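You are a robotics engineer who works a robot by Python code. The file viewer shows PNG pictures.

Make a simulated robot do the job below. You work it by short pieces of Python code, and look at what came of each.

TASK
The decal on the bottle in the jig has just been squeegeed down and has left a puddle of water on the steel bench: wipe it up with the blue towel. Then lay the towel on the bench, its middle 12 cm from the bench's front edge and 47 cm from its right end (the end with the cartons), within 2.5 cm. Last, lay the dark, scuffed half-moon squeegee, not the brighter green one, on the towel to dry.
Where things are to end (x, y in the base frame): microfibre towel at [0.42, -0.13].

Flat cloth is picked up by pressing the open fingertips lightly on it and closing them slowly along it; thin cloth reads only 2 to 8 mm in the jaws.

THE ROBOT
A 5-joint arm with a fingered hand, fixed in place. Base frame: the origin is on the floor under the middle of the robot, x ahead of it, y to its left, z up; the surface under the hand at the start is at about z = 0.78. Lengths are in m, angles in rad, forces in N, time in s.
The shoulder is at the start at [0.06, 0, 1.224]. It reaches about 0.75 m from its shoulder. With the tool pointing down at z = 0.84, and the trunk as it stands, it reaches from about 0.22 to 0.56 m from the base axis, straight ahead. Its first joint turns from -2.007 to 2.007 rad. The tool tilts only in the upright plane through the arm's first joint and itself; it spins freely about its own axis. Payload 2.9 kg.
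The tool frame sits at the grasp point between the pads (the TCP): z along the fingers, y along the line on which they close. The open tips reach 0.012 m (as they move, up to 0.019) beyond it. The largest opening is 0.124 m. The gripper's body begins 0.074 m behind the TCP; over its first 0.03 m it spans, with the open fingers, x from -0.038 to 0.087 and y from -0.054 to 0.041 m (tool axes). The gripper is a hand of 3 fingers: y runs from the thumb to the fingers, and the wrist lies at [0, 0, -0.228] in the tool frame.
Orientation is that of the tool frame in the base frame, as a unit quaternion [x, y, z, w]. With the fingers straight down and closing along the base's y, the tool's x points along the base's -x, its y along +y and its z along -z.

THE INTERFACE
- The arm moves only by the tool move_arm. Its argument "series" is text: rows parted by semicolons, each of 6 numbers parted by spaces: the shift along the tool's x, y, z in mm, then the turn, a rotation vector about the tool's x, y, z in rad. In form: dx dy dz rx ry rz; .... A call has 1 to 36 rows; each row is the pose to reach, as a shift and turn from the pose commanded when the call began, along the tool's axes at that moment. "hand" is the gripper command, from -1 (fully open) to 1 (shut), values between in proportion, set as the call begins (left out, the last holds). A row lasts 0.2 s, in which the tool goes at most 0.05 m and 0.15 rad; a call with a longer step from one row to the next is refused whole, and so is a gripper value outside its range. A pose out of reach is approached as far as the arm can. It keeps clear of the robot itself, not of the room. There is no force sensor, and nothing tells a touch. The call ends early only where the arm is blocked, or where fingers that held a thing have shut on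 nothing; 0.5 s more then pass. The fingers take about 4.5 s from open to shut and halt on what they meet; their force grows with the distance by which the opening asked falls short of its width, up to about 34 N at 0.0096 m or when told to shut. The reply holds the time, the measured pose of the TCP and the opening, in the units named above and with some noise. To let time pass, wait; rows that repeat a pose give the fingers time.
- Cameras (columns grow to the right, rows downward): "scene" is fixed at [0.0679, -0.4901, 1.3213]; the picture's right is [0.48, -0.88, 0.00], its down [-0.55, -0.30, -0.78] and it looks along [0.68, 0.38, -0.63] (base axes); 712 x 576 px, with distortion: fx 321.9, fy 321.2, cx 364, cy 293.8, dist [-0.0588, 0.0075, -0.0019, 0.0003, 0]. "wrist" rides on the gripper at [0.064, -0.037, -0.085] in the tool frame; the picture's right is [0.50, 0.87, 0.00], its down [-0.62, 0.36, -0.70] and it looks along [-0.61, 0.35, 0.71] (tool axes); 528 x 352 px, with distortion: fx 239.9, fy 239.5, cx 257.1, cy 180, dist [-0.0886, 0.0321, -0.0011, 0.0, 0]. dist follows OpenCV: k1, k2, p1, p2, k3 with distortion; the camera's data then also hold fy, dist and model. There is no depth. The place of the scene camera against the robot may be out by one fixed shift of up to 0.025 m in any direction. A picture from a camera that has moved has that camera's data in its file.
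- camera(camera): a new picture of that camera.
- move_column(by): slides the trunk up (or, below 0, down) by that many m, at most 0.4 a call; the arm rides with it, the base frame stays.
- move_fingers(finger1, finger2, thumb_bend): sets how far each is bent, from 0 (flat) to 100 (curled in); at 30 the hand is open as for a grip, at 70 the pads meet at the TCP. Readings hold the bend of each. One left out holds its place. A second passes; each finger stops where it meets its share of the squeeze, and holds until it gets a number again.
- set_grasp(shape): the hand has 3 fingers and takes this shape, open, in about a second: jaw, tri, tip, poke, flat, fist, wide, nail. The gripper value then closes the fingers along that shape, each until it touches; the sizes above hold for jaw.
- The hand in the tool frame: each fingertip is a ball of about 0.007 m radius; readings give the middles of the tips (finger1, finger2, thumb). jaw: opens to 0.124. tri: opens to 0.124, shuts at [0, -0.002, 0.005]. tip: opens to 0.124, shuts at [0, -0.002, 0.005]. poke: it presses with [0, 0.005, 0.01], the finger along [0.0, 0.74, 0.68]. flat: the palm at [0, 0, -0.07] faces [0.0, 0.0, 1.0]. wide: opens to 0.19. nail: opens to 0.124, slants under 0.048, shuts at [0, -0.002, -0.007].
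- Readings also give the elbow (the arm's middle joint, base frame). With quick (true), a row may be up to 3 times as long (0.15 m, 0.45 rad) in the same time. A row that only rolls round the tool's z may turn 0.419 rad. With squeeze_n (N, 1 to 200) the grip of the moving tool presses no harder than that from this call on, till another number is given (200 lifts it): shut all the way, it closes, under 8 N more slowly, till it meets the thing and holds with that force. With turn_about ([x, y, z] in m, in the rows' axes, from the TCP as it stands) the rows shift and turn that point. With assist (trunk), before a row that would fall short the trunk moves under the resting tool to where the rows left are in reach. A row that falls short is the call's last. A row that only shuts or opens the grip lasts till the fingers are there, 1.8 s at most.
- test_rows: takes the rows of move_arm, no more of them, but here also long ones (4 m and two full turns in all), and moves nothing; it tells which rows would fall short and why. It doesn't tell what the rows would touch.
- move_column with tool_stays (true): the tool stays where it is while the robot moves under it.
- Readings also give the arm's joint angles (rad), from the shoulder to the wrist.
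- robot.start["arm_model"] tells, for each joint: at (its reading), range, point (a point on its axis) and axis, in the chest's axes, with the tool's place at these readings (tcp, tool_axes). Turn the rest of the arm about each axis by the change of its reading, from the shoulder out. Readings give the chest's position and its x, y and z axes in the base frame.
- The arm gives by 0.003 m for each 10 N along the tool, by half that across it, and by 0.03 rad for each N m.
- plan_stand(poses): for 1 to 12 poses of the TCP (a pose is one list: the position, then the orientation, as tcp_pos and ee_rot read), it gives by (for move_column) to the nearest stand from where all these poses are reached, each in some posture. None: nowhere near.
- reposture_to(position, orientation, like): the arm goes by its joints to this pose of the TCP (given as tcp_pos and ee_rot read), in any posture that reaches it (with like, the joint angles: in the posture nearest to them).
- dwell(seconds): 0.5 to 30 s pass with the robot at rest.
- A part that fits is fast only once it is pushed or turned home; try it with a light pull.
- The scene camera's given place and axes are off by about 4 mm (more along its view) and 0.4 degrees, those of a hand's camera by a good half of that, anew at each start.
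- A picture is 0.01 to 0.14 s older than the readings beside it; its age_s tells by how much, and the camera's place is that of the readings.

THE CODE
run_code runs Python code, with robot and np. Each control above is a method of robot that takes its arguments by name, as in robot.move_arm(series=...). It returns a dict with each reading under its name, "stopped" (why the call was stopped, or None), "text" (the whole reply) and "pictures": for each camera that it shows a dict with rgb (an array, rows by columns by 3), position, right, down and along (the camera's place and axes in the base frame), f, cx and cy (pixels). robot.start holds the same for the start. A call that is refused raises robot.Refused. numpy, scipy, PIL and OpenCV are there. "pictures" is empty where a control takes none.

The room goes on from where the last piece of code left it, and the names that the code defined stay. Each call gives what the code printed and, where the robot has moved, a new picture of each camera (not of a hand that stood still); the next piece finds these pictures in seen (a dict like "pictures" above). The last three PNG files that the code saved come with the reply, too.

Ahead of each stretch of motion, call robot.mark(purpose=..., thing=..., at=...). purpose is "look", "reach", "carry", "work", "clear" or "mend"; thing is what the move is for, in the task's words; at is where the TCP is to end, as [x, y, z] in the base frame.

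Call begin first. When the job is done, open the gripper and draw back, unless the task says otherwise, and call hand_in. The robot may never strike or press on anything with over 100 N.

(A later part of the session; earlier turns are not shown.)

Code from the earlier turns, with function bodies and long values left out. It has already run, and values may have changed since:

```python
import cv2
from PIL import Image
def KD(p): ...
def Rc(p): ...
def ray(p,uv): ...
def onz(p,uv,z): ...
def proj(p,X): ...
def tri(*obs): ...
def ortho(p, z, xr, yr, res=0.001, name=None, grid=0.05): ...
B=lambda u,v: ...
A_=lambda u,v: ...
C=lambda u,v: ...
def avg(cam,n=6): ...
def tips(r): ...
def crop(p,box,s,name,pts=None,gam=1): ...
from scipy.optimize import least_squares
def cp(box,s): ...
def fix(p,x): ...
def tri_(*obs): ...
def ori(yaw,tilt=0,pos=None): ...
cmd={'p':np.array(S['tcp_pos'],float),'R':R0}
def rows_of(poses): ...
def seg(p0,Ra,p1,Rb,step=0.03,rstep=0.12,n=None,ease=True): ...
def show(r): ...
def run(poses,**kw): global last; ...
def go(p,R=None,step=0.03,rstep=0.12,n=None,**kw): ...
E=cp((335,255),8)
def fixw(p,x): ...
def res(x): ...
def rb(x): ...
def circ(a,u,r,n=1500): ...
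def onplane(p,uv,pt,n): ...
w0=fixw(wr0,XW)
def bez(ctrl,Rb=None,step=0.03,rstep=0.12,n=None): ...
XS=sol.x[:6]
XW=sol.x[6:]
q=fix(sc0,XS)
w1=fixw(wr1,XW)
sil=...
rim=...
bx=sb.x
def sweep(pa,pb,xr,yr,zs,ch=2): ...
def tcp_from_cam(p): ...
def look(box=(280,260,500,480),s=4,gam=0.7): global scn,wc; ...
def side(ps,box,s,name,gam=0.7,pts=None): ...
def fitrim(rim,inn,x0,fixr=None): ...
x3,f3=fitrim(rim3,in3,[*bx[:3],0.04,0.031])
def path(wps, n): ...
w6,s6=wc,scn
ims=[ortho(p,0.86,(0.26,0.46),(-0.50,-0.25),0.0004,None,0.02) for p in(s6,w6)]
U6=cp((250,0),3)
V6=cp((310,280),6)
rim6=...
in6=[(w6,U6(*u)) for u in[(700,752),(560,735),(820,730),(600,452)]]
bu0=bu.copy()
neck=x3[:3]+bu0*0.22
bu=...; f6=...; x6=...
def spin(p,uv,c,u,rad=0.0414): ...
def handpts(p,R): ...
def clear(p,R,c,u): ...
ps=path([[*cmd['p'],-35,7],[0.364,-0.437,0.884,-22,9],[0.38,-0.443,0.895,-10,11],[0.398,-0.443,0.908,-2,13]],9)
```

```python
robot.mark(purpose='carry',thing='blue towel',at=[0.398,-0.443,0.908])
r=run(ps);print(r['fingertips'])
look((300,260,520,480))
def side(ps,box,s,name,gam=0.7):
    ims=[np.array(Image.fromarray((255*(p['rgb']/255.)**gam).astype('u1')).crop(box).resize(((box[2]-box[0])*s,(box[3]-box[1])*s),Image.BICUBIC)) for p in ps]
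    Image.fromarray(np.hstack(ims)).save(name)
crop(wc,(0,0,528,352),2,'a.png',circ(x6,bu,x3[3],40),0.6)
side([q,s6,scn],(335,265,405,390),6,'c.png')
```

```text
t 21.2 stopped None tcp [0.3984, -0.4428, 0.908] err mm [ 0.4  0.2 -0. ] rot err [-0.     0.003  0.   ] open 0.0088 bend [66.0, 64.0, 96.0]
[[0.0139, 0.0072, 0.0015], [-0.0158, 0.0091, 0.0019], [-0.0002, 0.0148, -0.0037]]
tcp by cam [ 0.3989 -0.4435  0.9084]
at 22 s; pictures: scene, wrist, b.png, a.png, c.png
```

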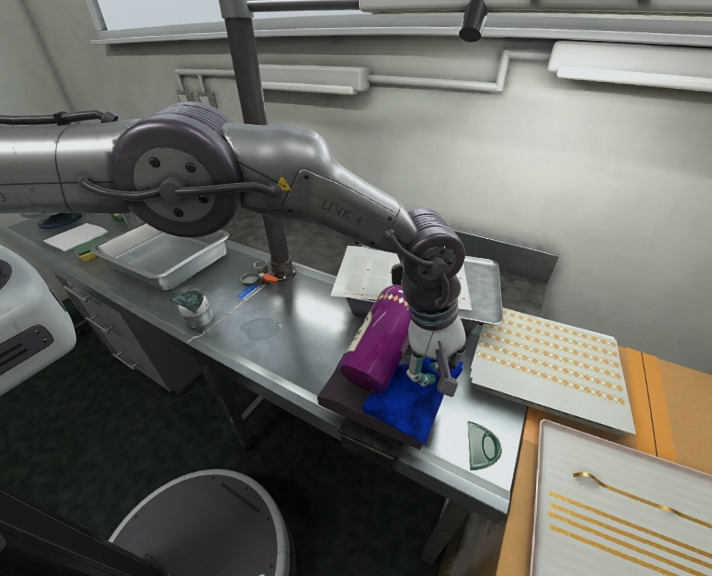

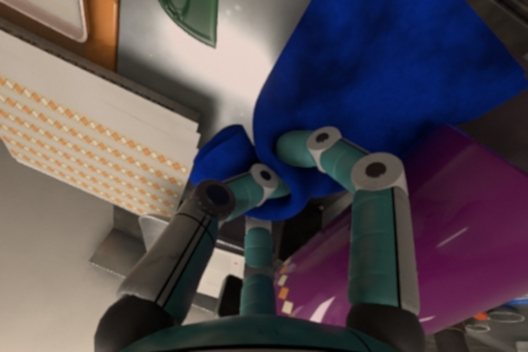

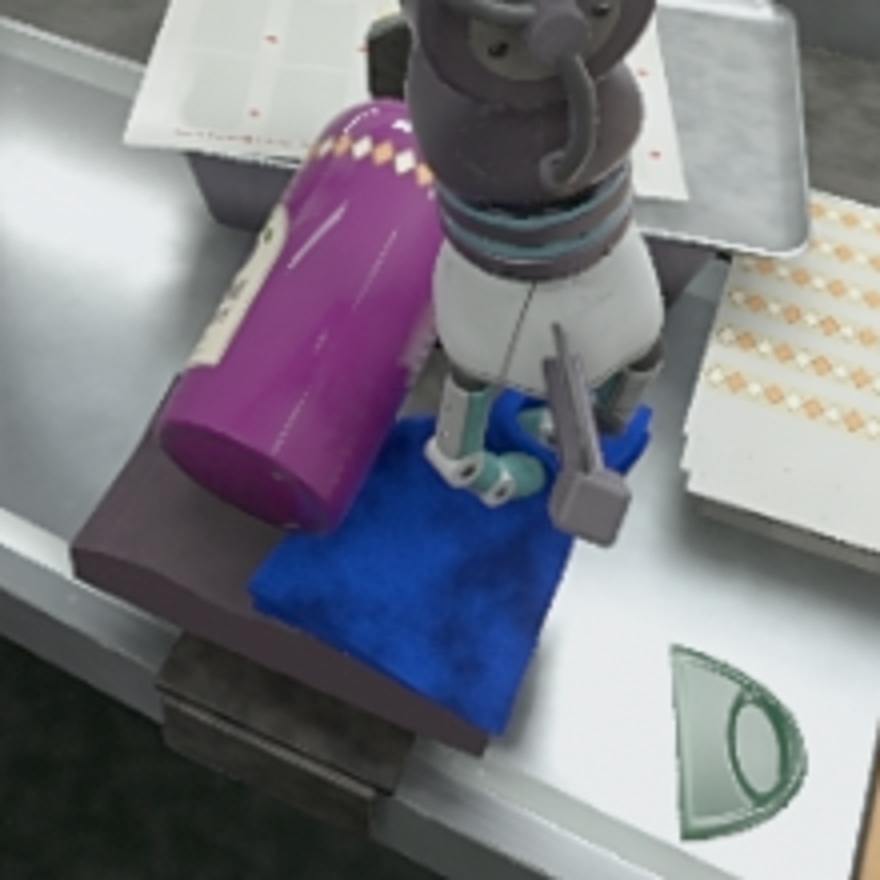

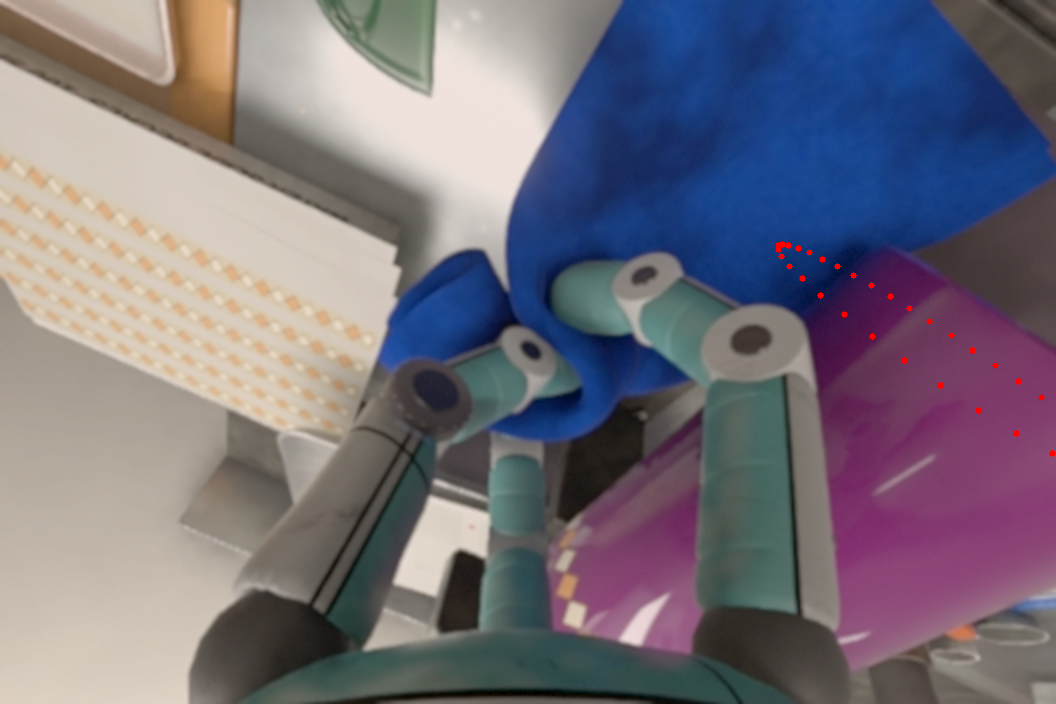

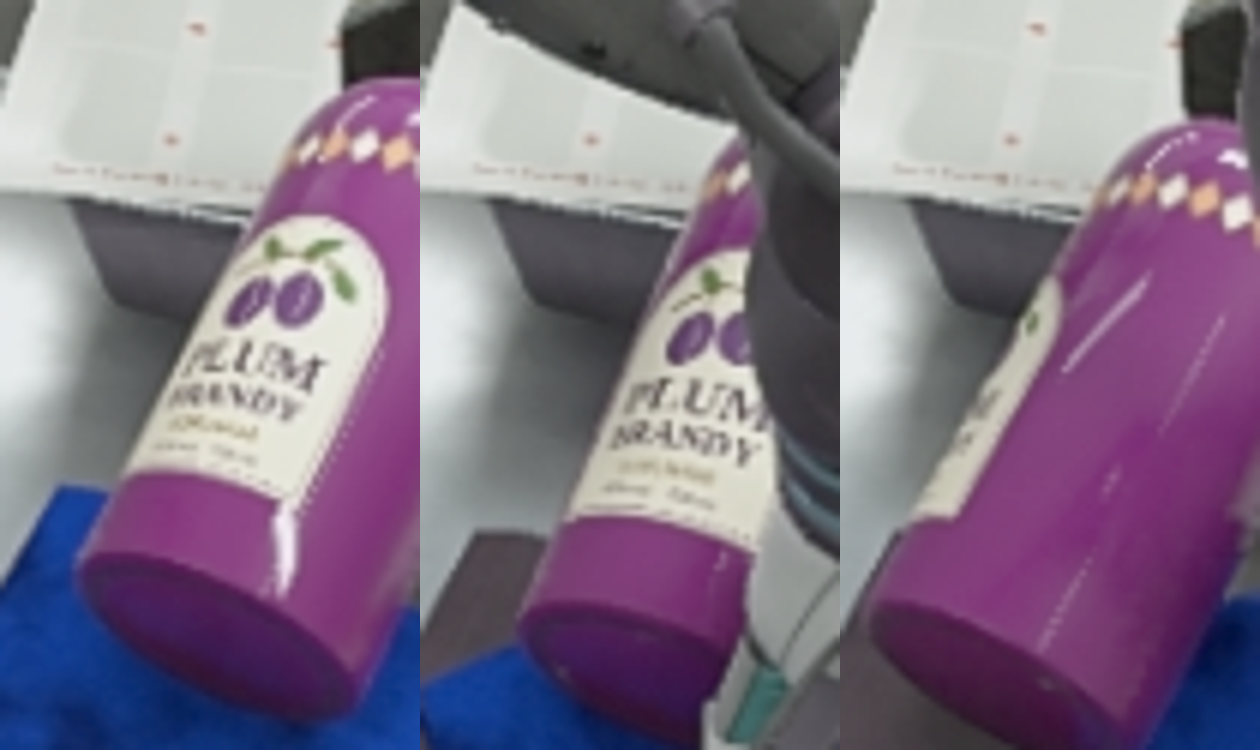

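```python
w7,s7=wc,scn
crop(s7,(310,275,450,450),6,'a.png',None,0.5)
crop(w7,(264,60,528,352),4,'b.png',None,0.5)
```

```text
at 22 s; pictures: a.png, b.png
```

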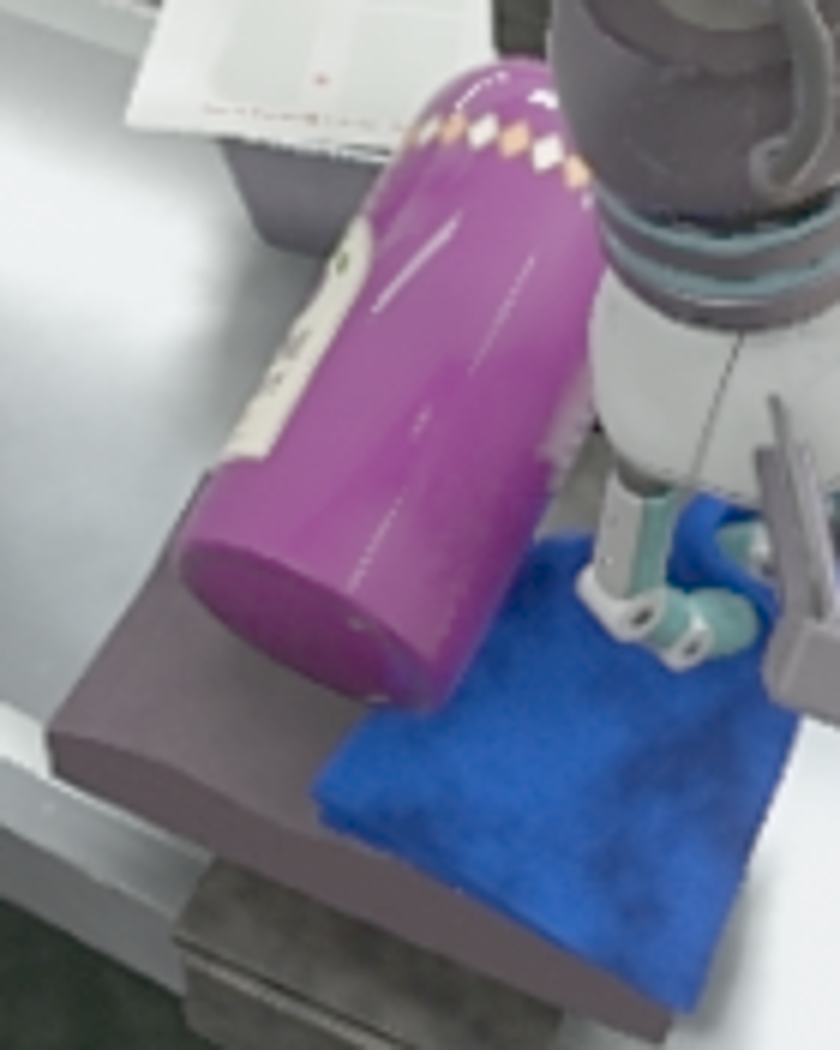

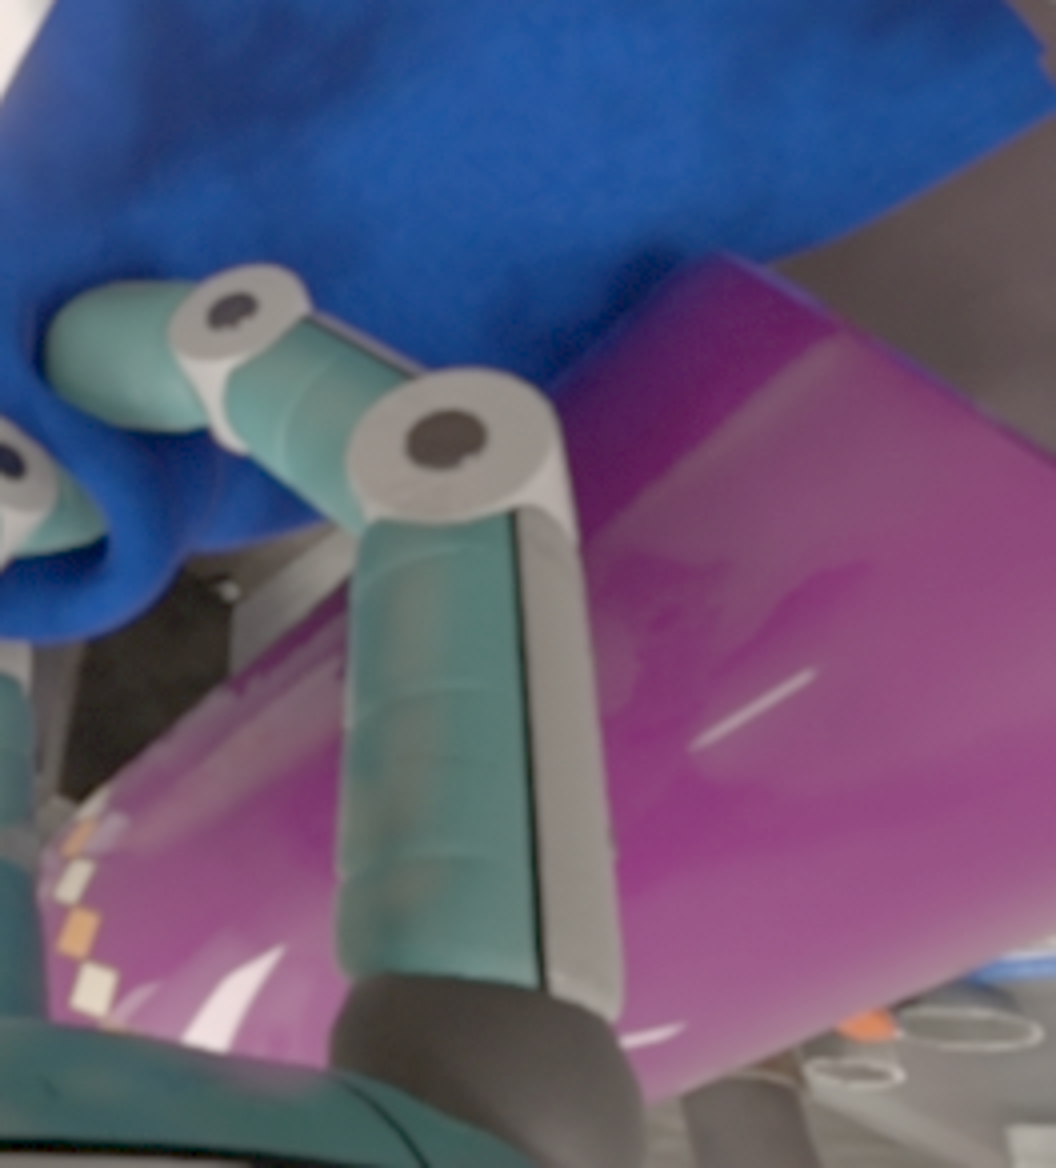

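```python
V7=cp((310,275),6);U7=cp((264,60),4)
def fitb(sil,rim,x0,rad=0.0414,rr=0.0402,prior=None):
    def f(x):
        a=x[:3];u=np.array([1,x[3],x[4]]);u/=np.linalg.norm(u);r=[]
        for p,uv in sil:
            o,d=ray(p,uv);n=np.cross(d,u);n/=np.linalg.norm(n);r.append(abs((o-a)@n)-rad)
        c=circ(a,u,rr,3000)
        for p,uv in rim:
            o,d=ray(p,uv);r.append(np.linalg.norm(np.cross(c-o,d),axis=1).min())
        if prior: r+=prior(a,u)
        return np.array(r)*1000
    s=least_squares(f,x0,diff_step=1e-4,x_scale=[.01,.01,.01,.1,.1]);u=np.array([1,s.x[3],s.x[4]]);u/=np.linalg.norm(u)
    print('base',s.x[:3],'axis',u,'mouth',s.x[:3]+0.22*u,'rms',np.sqrt(np.mean(s.fun**2)).round(1));return s.x[:3],u
c0,u0=fitb(sil,rim,bx[:5])
sil7=[(s7,V7(*u)) for u in[(195,512),(222,458),(372,200),(455,685),(535,530),(570,450)]]+[(w7,U7(*u)) for u in[(660,296),(560,385),(340,598),(130,772),(680,1088),(850,1017),(1030,930)]]
rim7=[(s7,V7(*u)) for u in[(179,565),(230,541),(330,580),(410,645),(435,700),(350,700),(250,650)]]+[(w7,U7(*u)) for u in[(730,256),(830,312),(1040,450)]]
c7,u7=fitb(sil7,rim7,[0.35,-0.33,0.89,0.01,0.25])
print(c7-c0)
print('label corner',spin(q,E(388,748),c0,u0),spin(s7,V7(266,460),c7,u7))
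```

```text
base [ 0.3573 -0.3464  0.8974] axis [0.9671 0.0611 0.2471] mouth [ 0.5701 -0.333   0.9518] rms 1.1
base [ 0.3405 -0.3365  0.89  ] axis [0.9702 0.0036 0.2423] mouth [ 0.554  -0.3357  0.9433] rms 1.1
[-0.0168  0.0099 -0.0074]
label corner (np.float64(17.5), np.float64(0.0254)) (np.float64(-24.9), np.float64(0.0232))
at 22 s; pictures: none, as the robot has not moved
```

```python
print('sheet corner',tri((q,A_(163,303)),(w1,C(790,195))), [onz(q,A_(163,303),z) for z in(0.84,0.86,0.88)], tri((q,A_(231,102)),(w0,C(99,338))))
ps=path([[*cmd['p'],-2,13],[0.392,-0.468,0.915,-2,18],[0.38,-0.487,0.945,-2,19],[0.355,-0.475,1.01,-1,13],[0.30,-0.42,1.065,2,4],[0.275,-0.33,1.075,8,0],[0.295,-0.21,1.06,18,0],[0.34,-0.11,1.0,30,0]],28)
print([round(clear(p,R,c7,u7),3) for p,R in ps])
print(robot.test_rows(series=rows_of(ps))['text'])
robot.mark(purpose='carry',thing='blue towel',at=[0.34,-0.11,1.0])
r=run(ps);print(r['fingertips'])
look((170,200,470,470))
side([q,scn],(330,250,455,400),5,'c.png')
```

```text
sheet corner (array([ 0.5024, -0.171 ,  0.8728]), [0.0021, 0.0021]) [array([ 0.5374, -0.1464,  0.84  ]), array([ 0.5177, -0.1611,  0.86  ]), array([ 0.4981, -0.1759,  0.88  ])] (array([ 0.7058, -0.0894,  0.8679]), [0.0001, 0.0001])
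[np.float64(0.043), np.float64(0.055), np.float64(0.068), np.float64(0.083), np.float64(0.093), np.float64(0.104), np.float64(0.114), np.float64(0.122), np.float64(0.129), np.float64(0.135), np.float64(0.139), np.float64(0.139), np.float64(0.138), np.float64(0.139), np.float64(0.141), np.float64(0.144), np.float64(0.148), np.float64(0.153), np.float64(0.16), np.float64(0.168), np.float64(0.176), np.float64(0.181), np.float64(0.182), np.float64(0.183), np.float64(0.184), np.float64(0.186), np.float64(0.187), np.float64(0.189)]
every row is in reach
fingertips at the last pose, as now bent (base frame): [[0.323, -0.111, 1.0], [0.35, -0.094, 0.999], [0.333, -0.099, 1.004]]
t 28.7 stopped None tcp [0.3386, -0.1104, 1.002] err mm [-1.4 -0.4  2. ] rot err [-0.003 -0.005  0.   ] open 0.0082 bend [66.0, 64.0, 91.0]
[[0.0135, 0.0063, 0.0009], [-0.0158, 0.0091, 0.0019], [0.0001, 0.0168, -0.005]]
tcp by cam [ 0.339  -0.1126  1.0004]
at 29 s; pictures: scene, wrist, a.png, b.png, c.png
```

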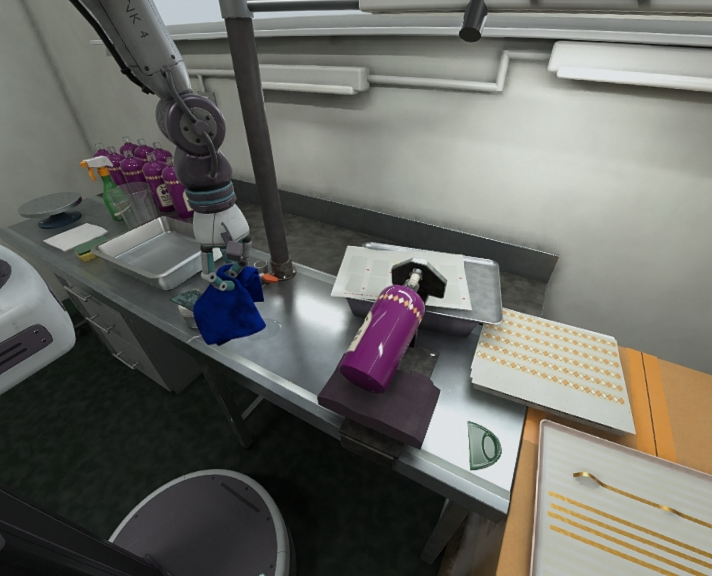

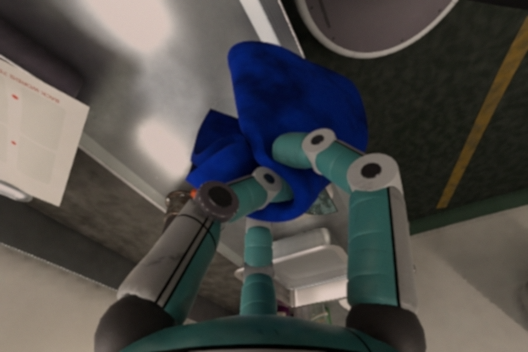

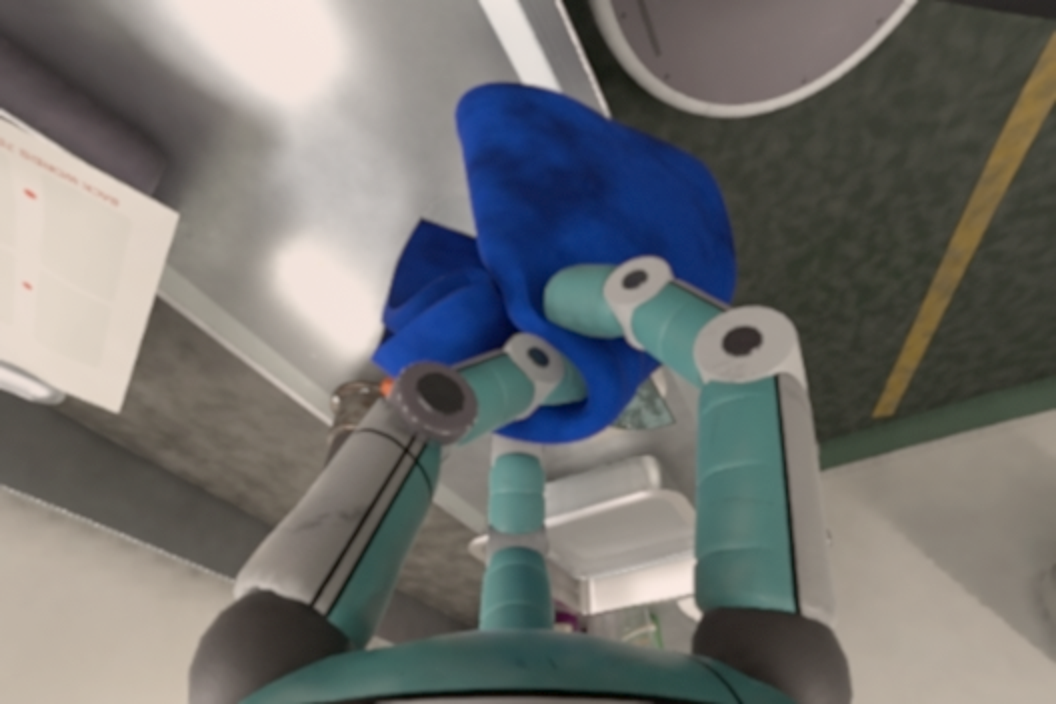

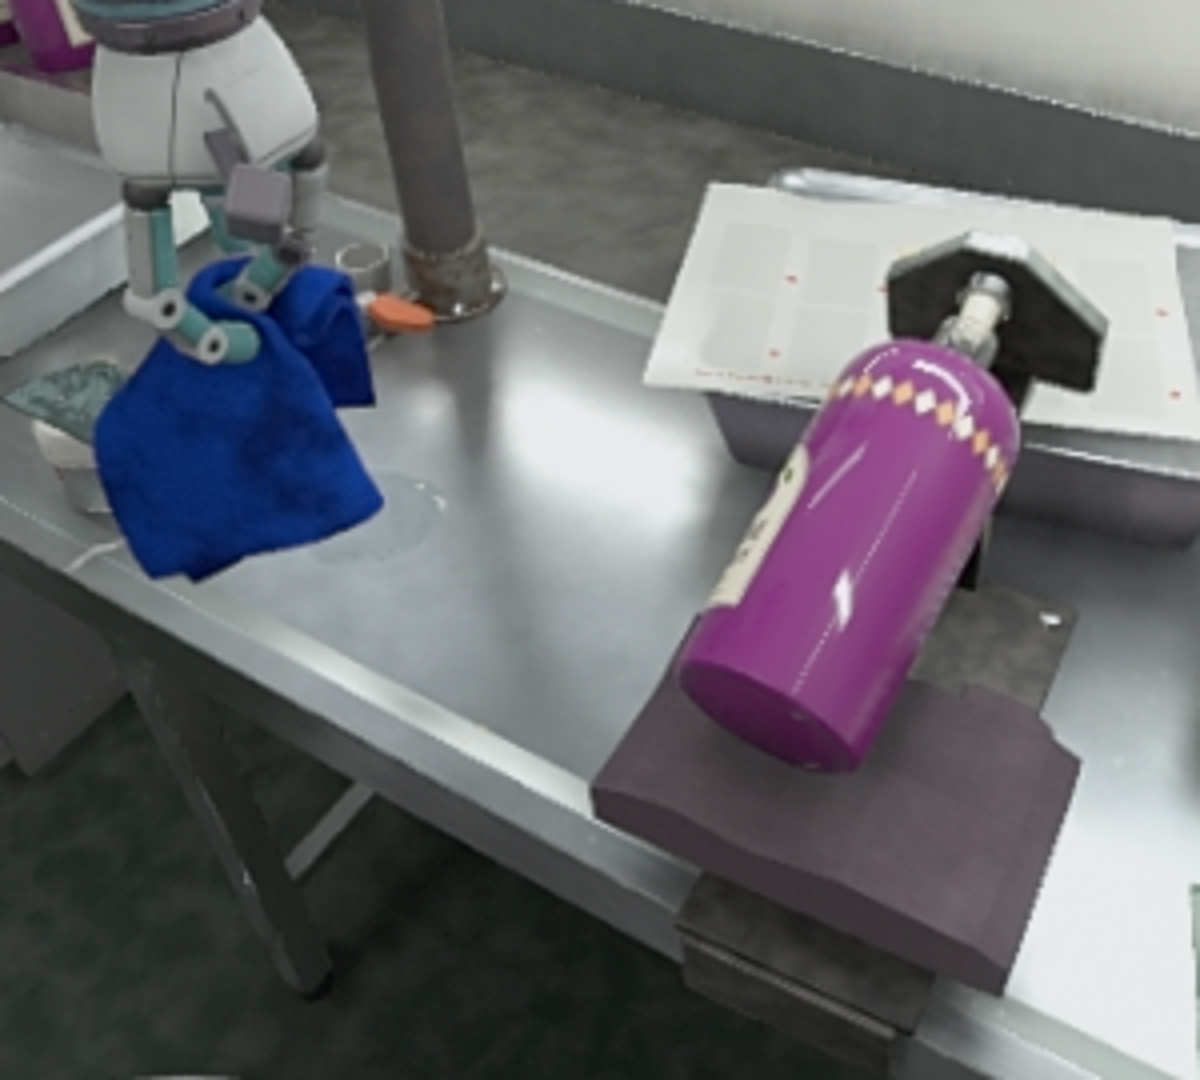

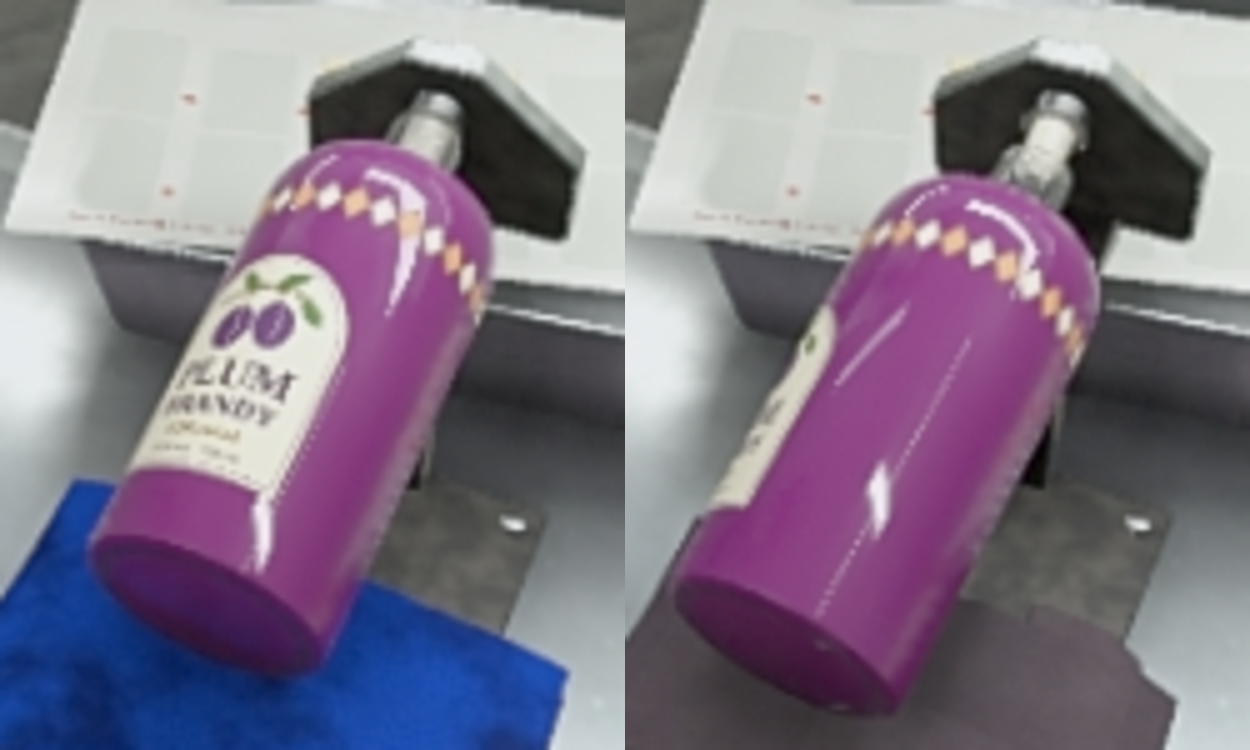

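```python
w8,s8=wc,scn
V8=cp((170,200),4)
print(tri((s8,V8(383,505)),(w8,C(465,95))),tri((s8,V8(375,405)),(w8,C(421,218))),tri((s8,V8(97,440)),(w8,C(735,285))))
pud=np.array([onz(q,B(*u),0.78) for u in[(500,487),(545,455),(600,437),(670,445),(707,482),(690,520),(630,550),(555,555),(525,520)]]);print(pud[:,:2])
ps=path([[*cmd['p'],30,0],[0.375,-0.135,0.94,40,0],[0.395,-0.14,0.875,47,0],[0.405,-0.112,0.825,50,0],[0.412,-0.085,0.801,50,0],[0.414,-0.072,0.794,50,0]],16)
print(robot.test_rows(series=rows_of(ps))['text'])
robot.mark(purpose='carry',thing='blue towel',at=[0.414,-0.072,0.794])
r=run(ps);print(r['fingertips'],r['joint angles'])
look((190,230,400,420),5)
```

```text
(array([ 0.3408, -0.1462,  0.9114]), [0.0022, 0.0022]) (array([ 0.3677, -0.1261,  0.9403]), [0.0009, 0.0009]) (array([ 0.2828, -0.0581,  0.9559]), [0.0009, 0.0009])
[[ 0.3975  0.0166]
 [ 0.4236  0.0138]
 [ 0.4458 -0.0003]
 [ 0.4581 -0.0332]
 [ 0.4476 -0.0649]
 [ 0.4251 -0.0742]
 [ 0.3978 -0.0632]
 [ 0.3789 -0.0363]
 [ 0.3879 -0.009 ]]
every row is in reach
fingertips at the last pose, as now bent (base frame): [[0.4, -0.078, 0.794], [0.417, -0.055, 0.793], [0.401, -0.062, 0.8]]
t 32.7 stopped None tcp [0.4135, -0.0717, 0.796] err mm [-0.5  0.3  2. ] rot err [-0.002  0.004  0.001] open 0.0074 bend [68.0, 65.0, 92.0]
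[[0.0112, 0.0067, 0.0016], [-0.0147, 0.0083, 0.0007], [-0.0005, 0.0182, -0.0061]] [0.202, 1.395, 0.0, 1.595, 0.0, 0.154, -2.644]
tcp by cam [ 0.4144 -0.0723  0.7947]
at 33 s; pictures: scene, wrist, a.png, b.png
```

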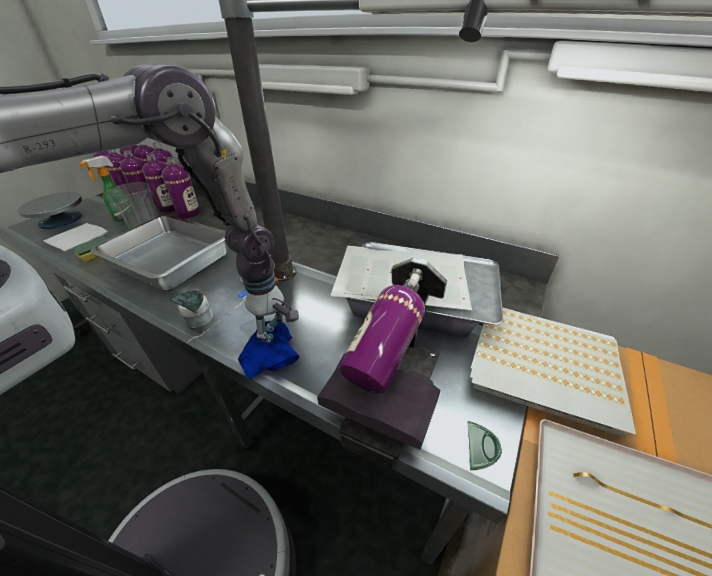

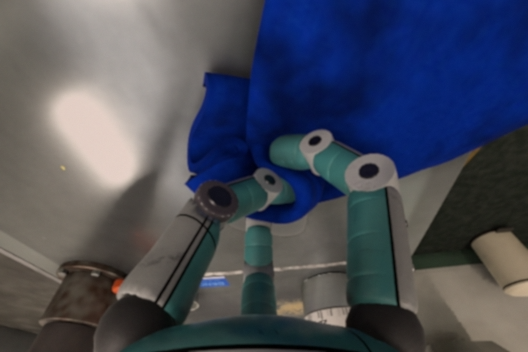

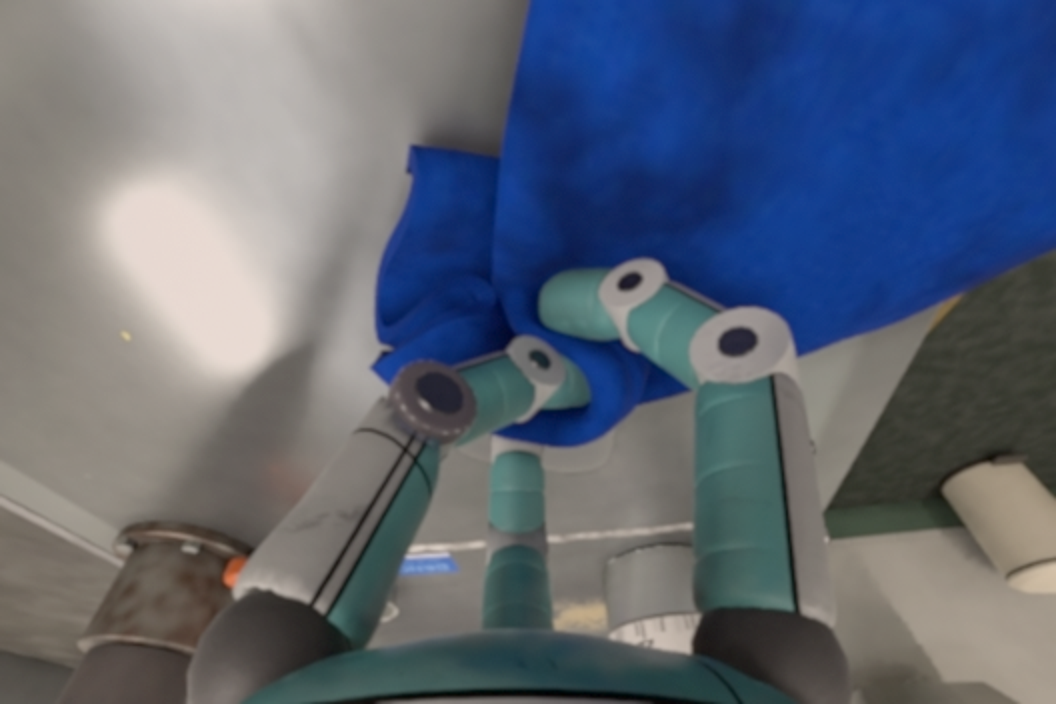

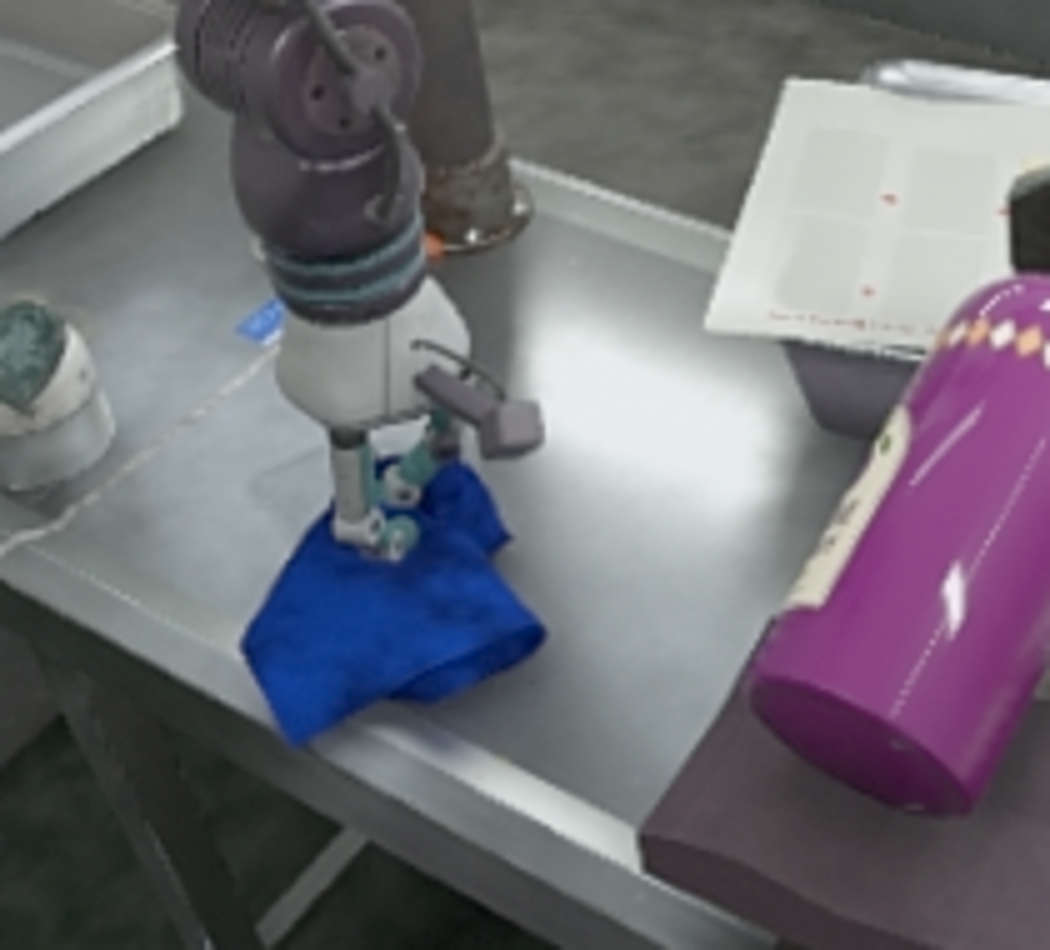

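```python
n=33;ps=[]
for i in range(1,n+1):
    s=i/n;ph=2*np.pi*3.0*s-0.3*(1-s)
    p=np.array([0.425+0.036*np.sin(ph),-0.072+0.092*s,0.7895+0.0045*max(0,1-i/2)])
    ps.append((p,ori(50-10*s)))
print(robot.test_rows(series=rows_of(ps))['text'])
robot.mark(purpose='work',thing='puddle of water',at=list(ps[-1][0]))
r=run(ps);print(r['fingertips'],r['joint angles'])
look((150,220,360,410),5)
```

```text
every row is in reach
fingertips at the last pose, as now bent (base frame): [[0.411, 0.017, 0.789], [0.43, 0.034, 0.789], [0.413, 0.033, 0.796]]
t 39.7 stopped None tcp [0.4214, 0.0199, 0.7919] err mm [-3.6 -0.1  2.4] rot err [-0.     0.006  0.002] open 0.0073 bend [71.0, 67.0, 94.0]
[[0.0089, 0.0048, -0.0016], [-0.0146, 0.008, 0.0005], [0.0001, 0.0185, -0.0079]] [-0.051, 1.408, 0.0, 1.569, 0.0, 0.171, -2.222]
tcp by cam [0.4225 0.0181 0.7927]
at 40 s; pictures: scene, wrist, a.png, b.png
```

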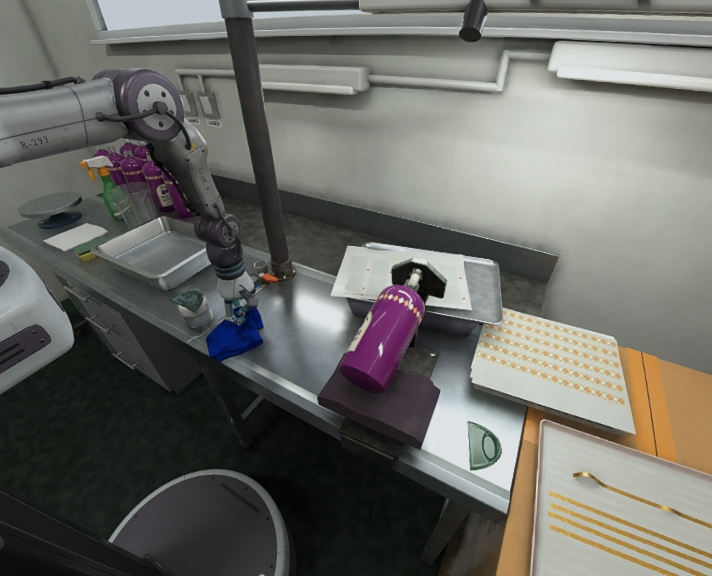

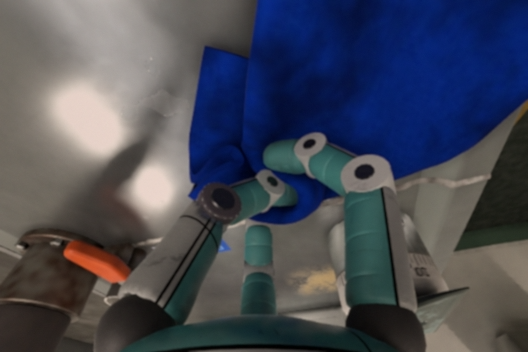

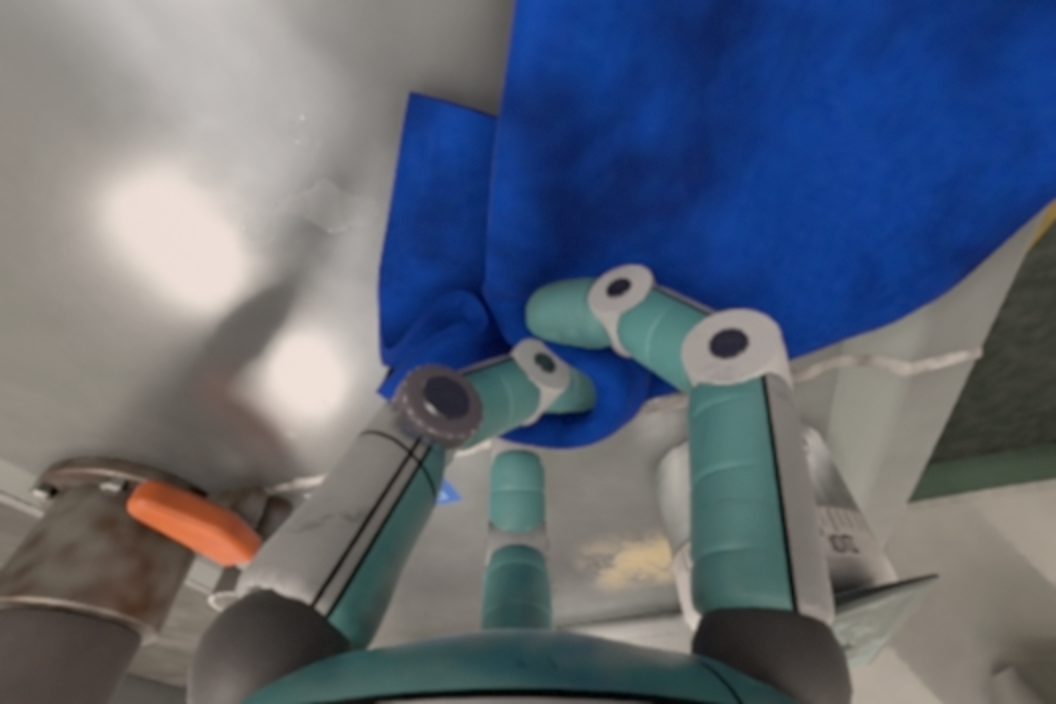

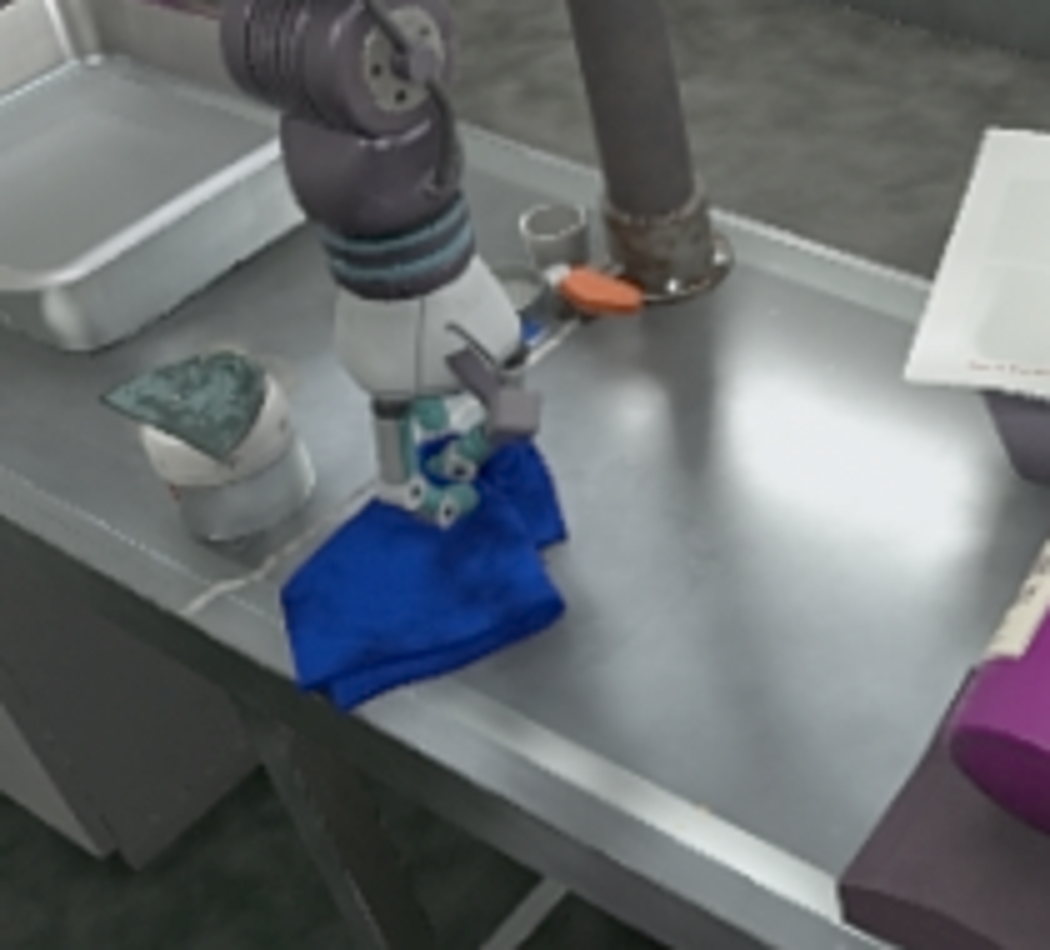

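```python
w9=fixw(avg('wrist',10),XW);s9=fix(avg('scene',10),XS)
def hp(p,sig=4,g=8):
    a=p['rgb'].astype('f4').mean(2);h=np.clip(128+g*(a-cv2.GaussianBlur(a,(0,0),sig)),0,255).astype('u1')
    o=dict(p);o['rgb']=np.dstack([h]*3);return o
ims=[ortho(p,0.78,(0.32,0.58),(-0.16,0.10),0.0004,None,0.02) for p in(hp(w9),hp(s9,3))]
Image.fromarray(np.hstack(ims)).save('a.png')
ims=[ortho(p,0.78,(0.32,0.58),(-0.16,0.10),0.0004,None,0.02) for p in(w9,hp(q,3))]
Image.fromarray(np.hstack(ims)).save('b.png')
crop(w9,(70,0,260,160),6,'c.png')
```

```text
at 40 s; pictures: a.png, b.png, c.png
```

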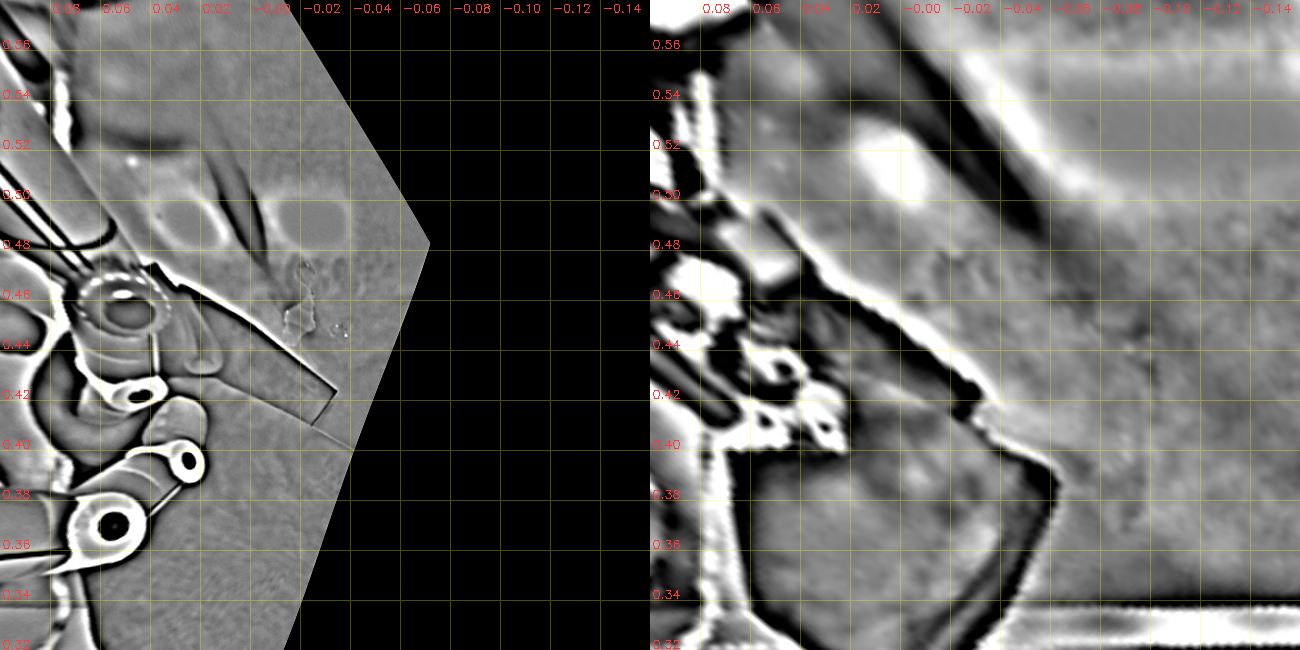

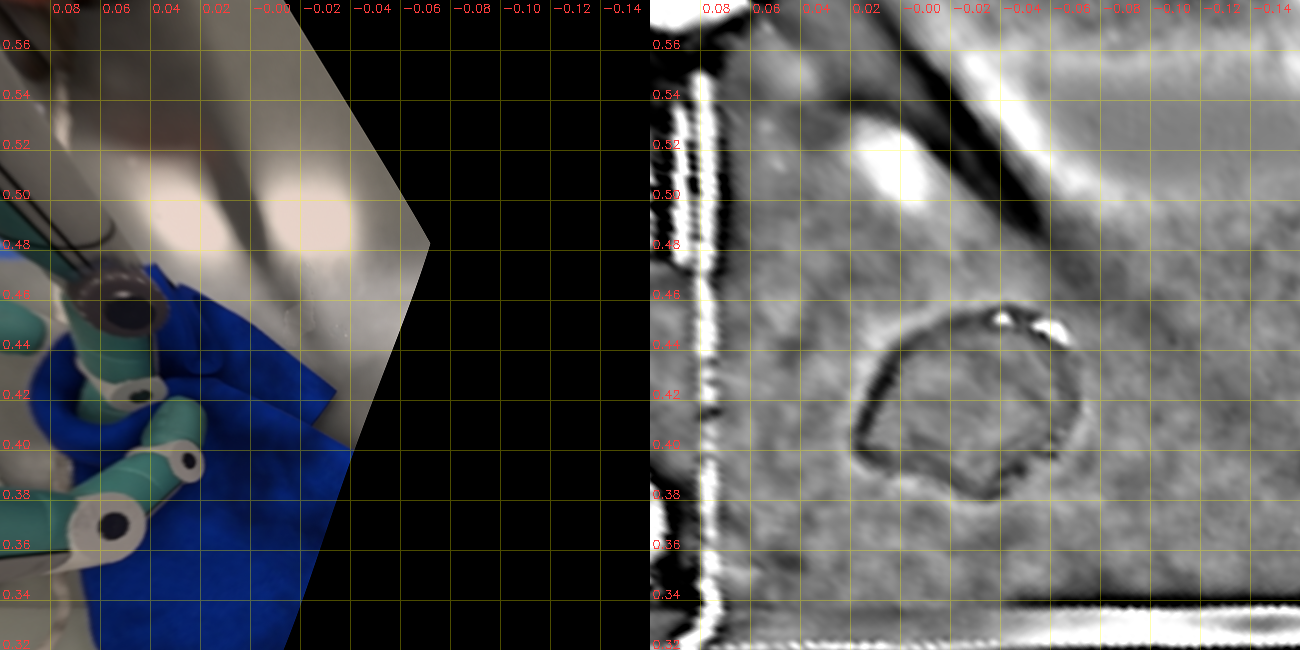

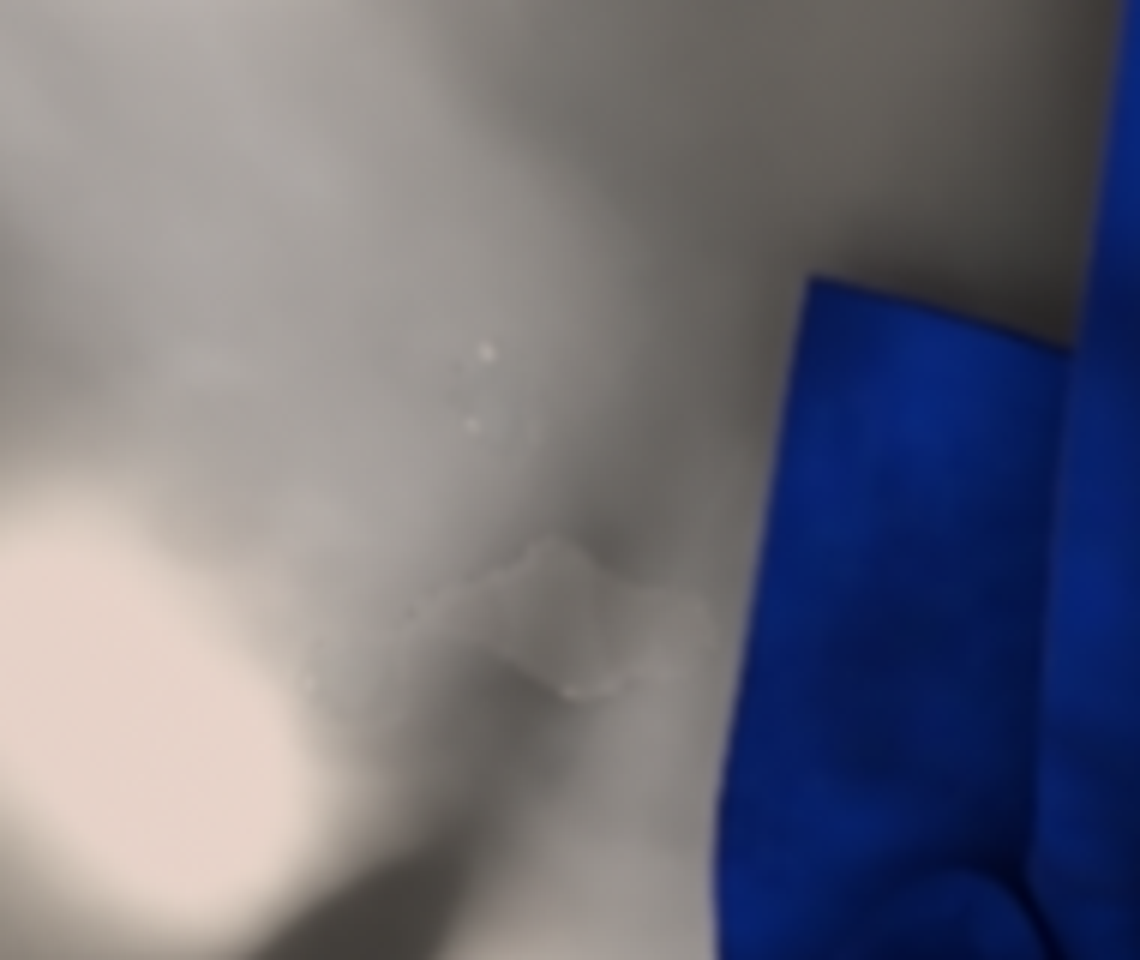

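```python
n=66;ps=[]
for i in range(1,n+1):
    s=i/n;ph=2*np.pi*5.0*s
    y=np.interp(s,[0,0.06,0.12,1],[0.02,0.03,0.025,-0.112])
    p=np.array([0.435+0.052*np.sin(ph),y,0.7895])
    ps.append((p,ori(np.interp(s,[0,0.12,1],[40,38,-35]))))
print(robot.test_rows(series=rows_of(ps[:36]))['text'])
robot.mark(purpose='work',thing='puddle of water',at=list(ps[-1][0]))
r=run(ps[:36]);print(r['fingertips'])
if not r['stopped'] and r['opening']>0.004:
    r=run(ps[36:]);print(r['fingertips'])
look((170,220,380,410),5)
```

```text
every row is in reach
fingertips at the last pose, as now bent (base frame): [[0.374, -0.037, 0.792], [0.397, -0.033, 0.79], [0.383, -0.023, 0.797]]
t 47.4 stopped None tcp [0.3861, -0.0402, 0.7932] err mm [2.6 1.  3.7] rot err [-0.002 -0.     0.005] open 0.0074 bend [72.0, 67.0, 89.0]
[[0.0074, 0.0044, -0.0021], [-0.0146, 0.008, 0.0005], [0.0005, 0.02, -0.007]]
t 53.9 stopped None tcp [0.4329, -0.112, 0.7941] err mm [-2.1  0.   4.6] rot err [-0.     0.006  0.008] open 0.0068 bend [72.0, 67.0, 95.0]
[[0.0068, 0.0036, -0.0017], [-0.0146, 0.008, 0.0005], [0.0005, 0.02, -0.007]]
tcp by cam [ 0.4341 -0.1132  0.7938]
at 54 s; pictures: scene, wrist, a.png, b.png
```

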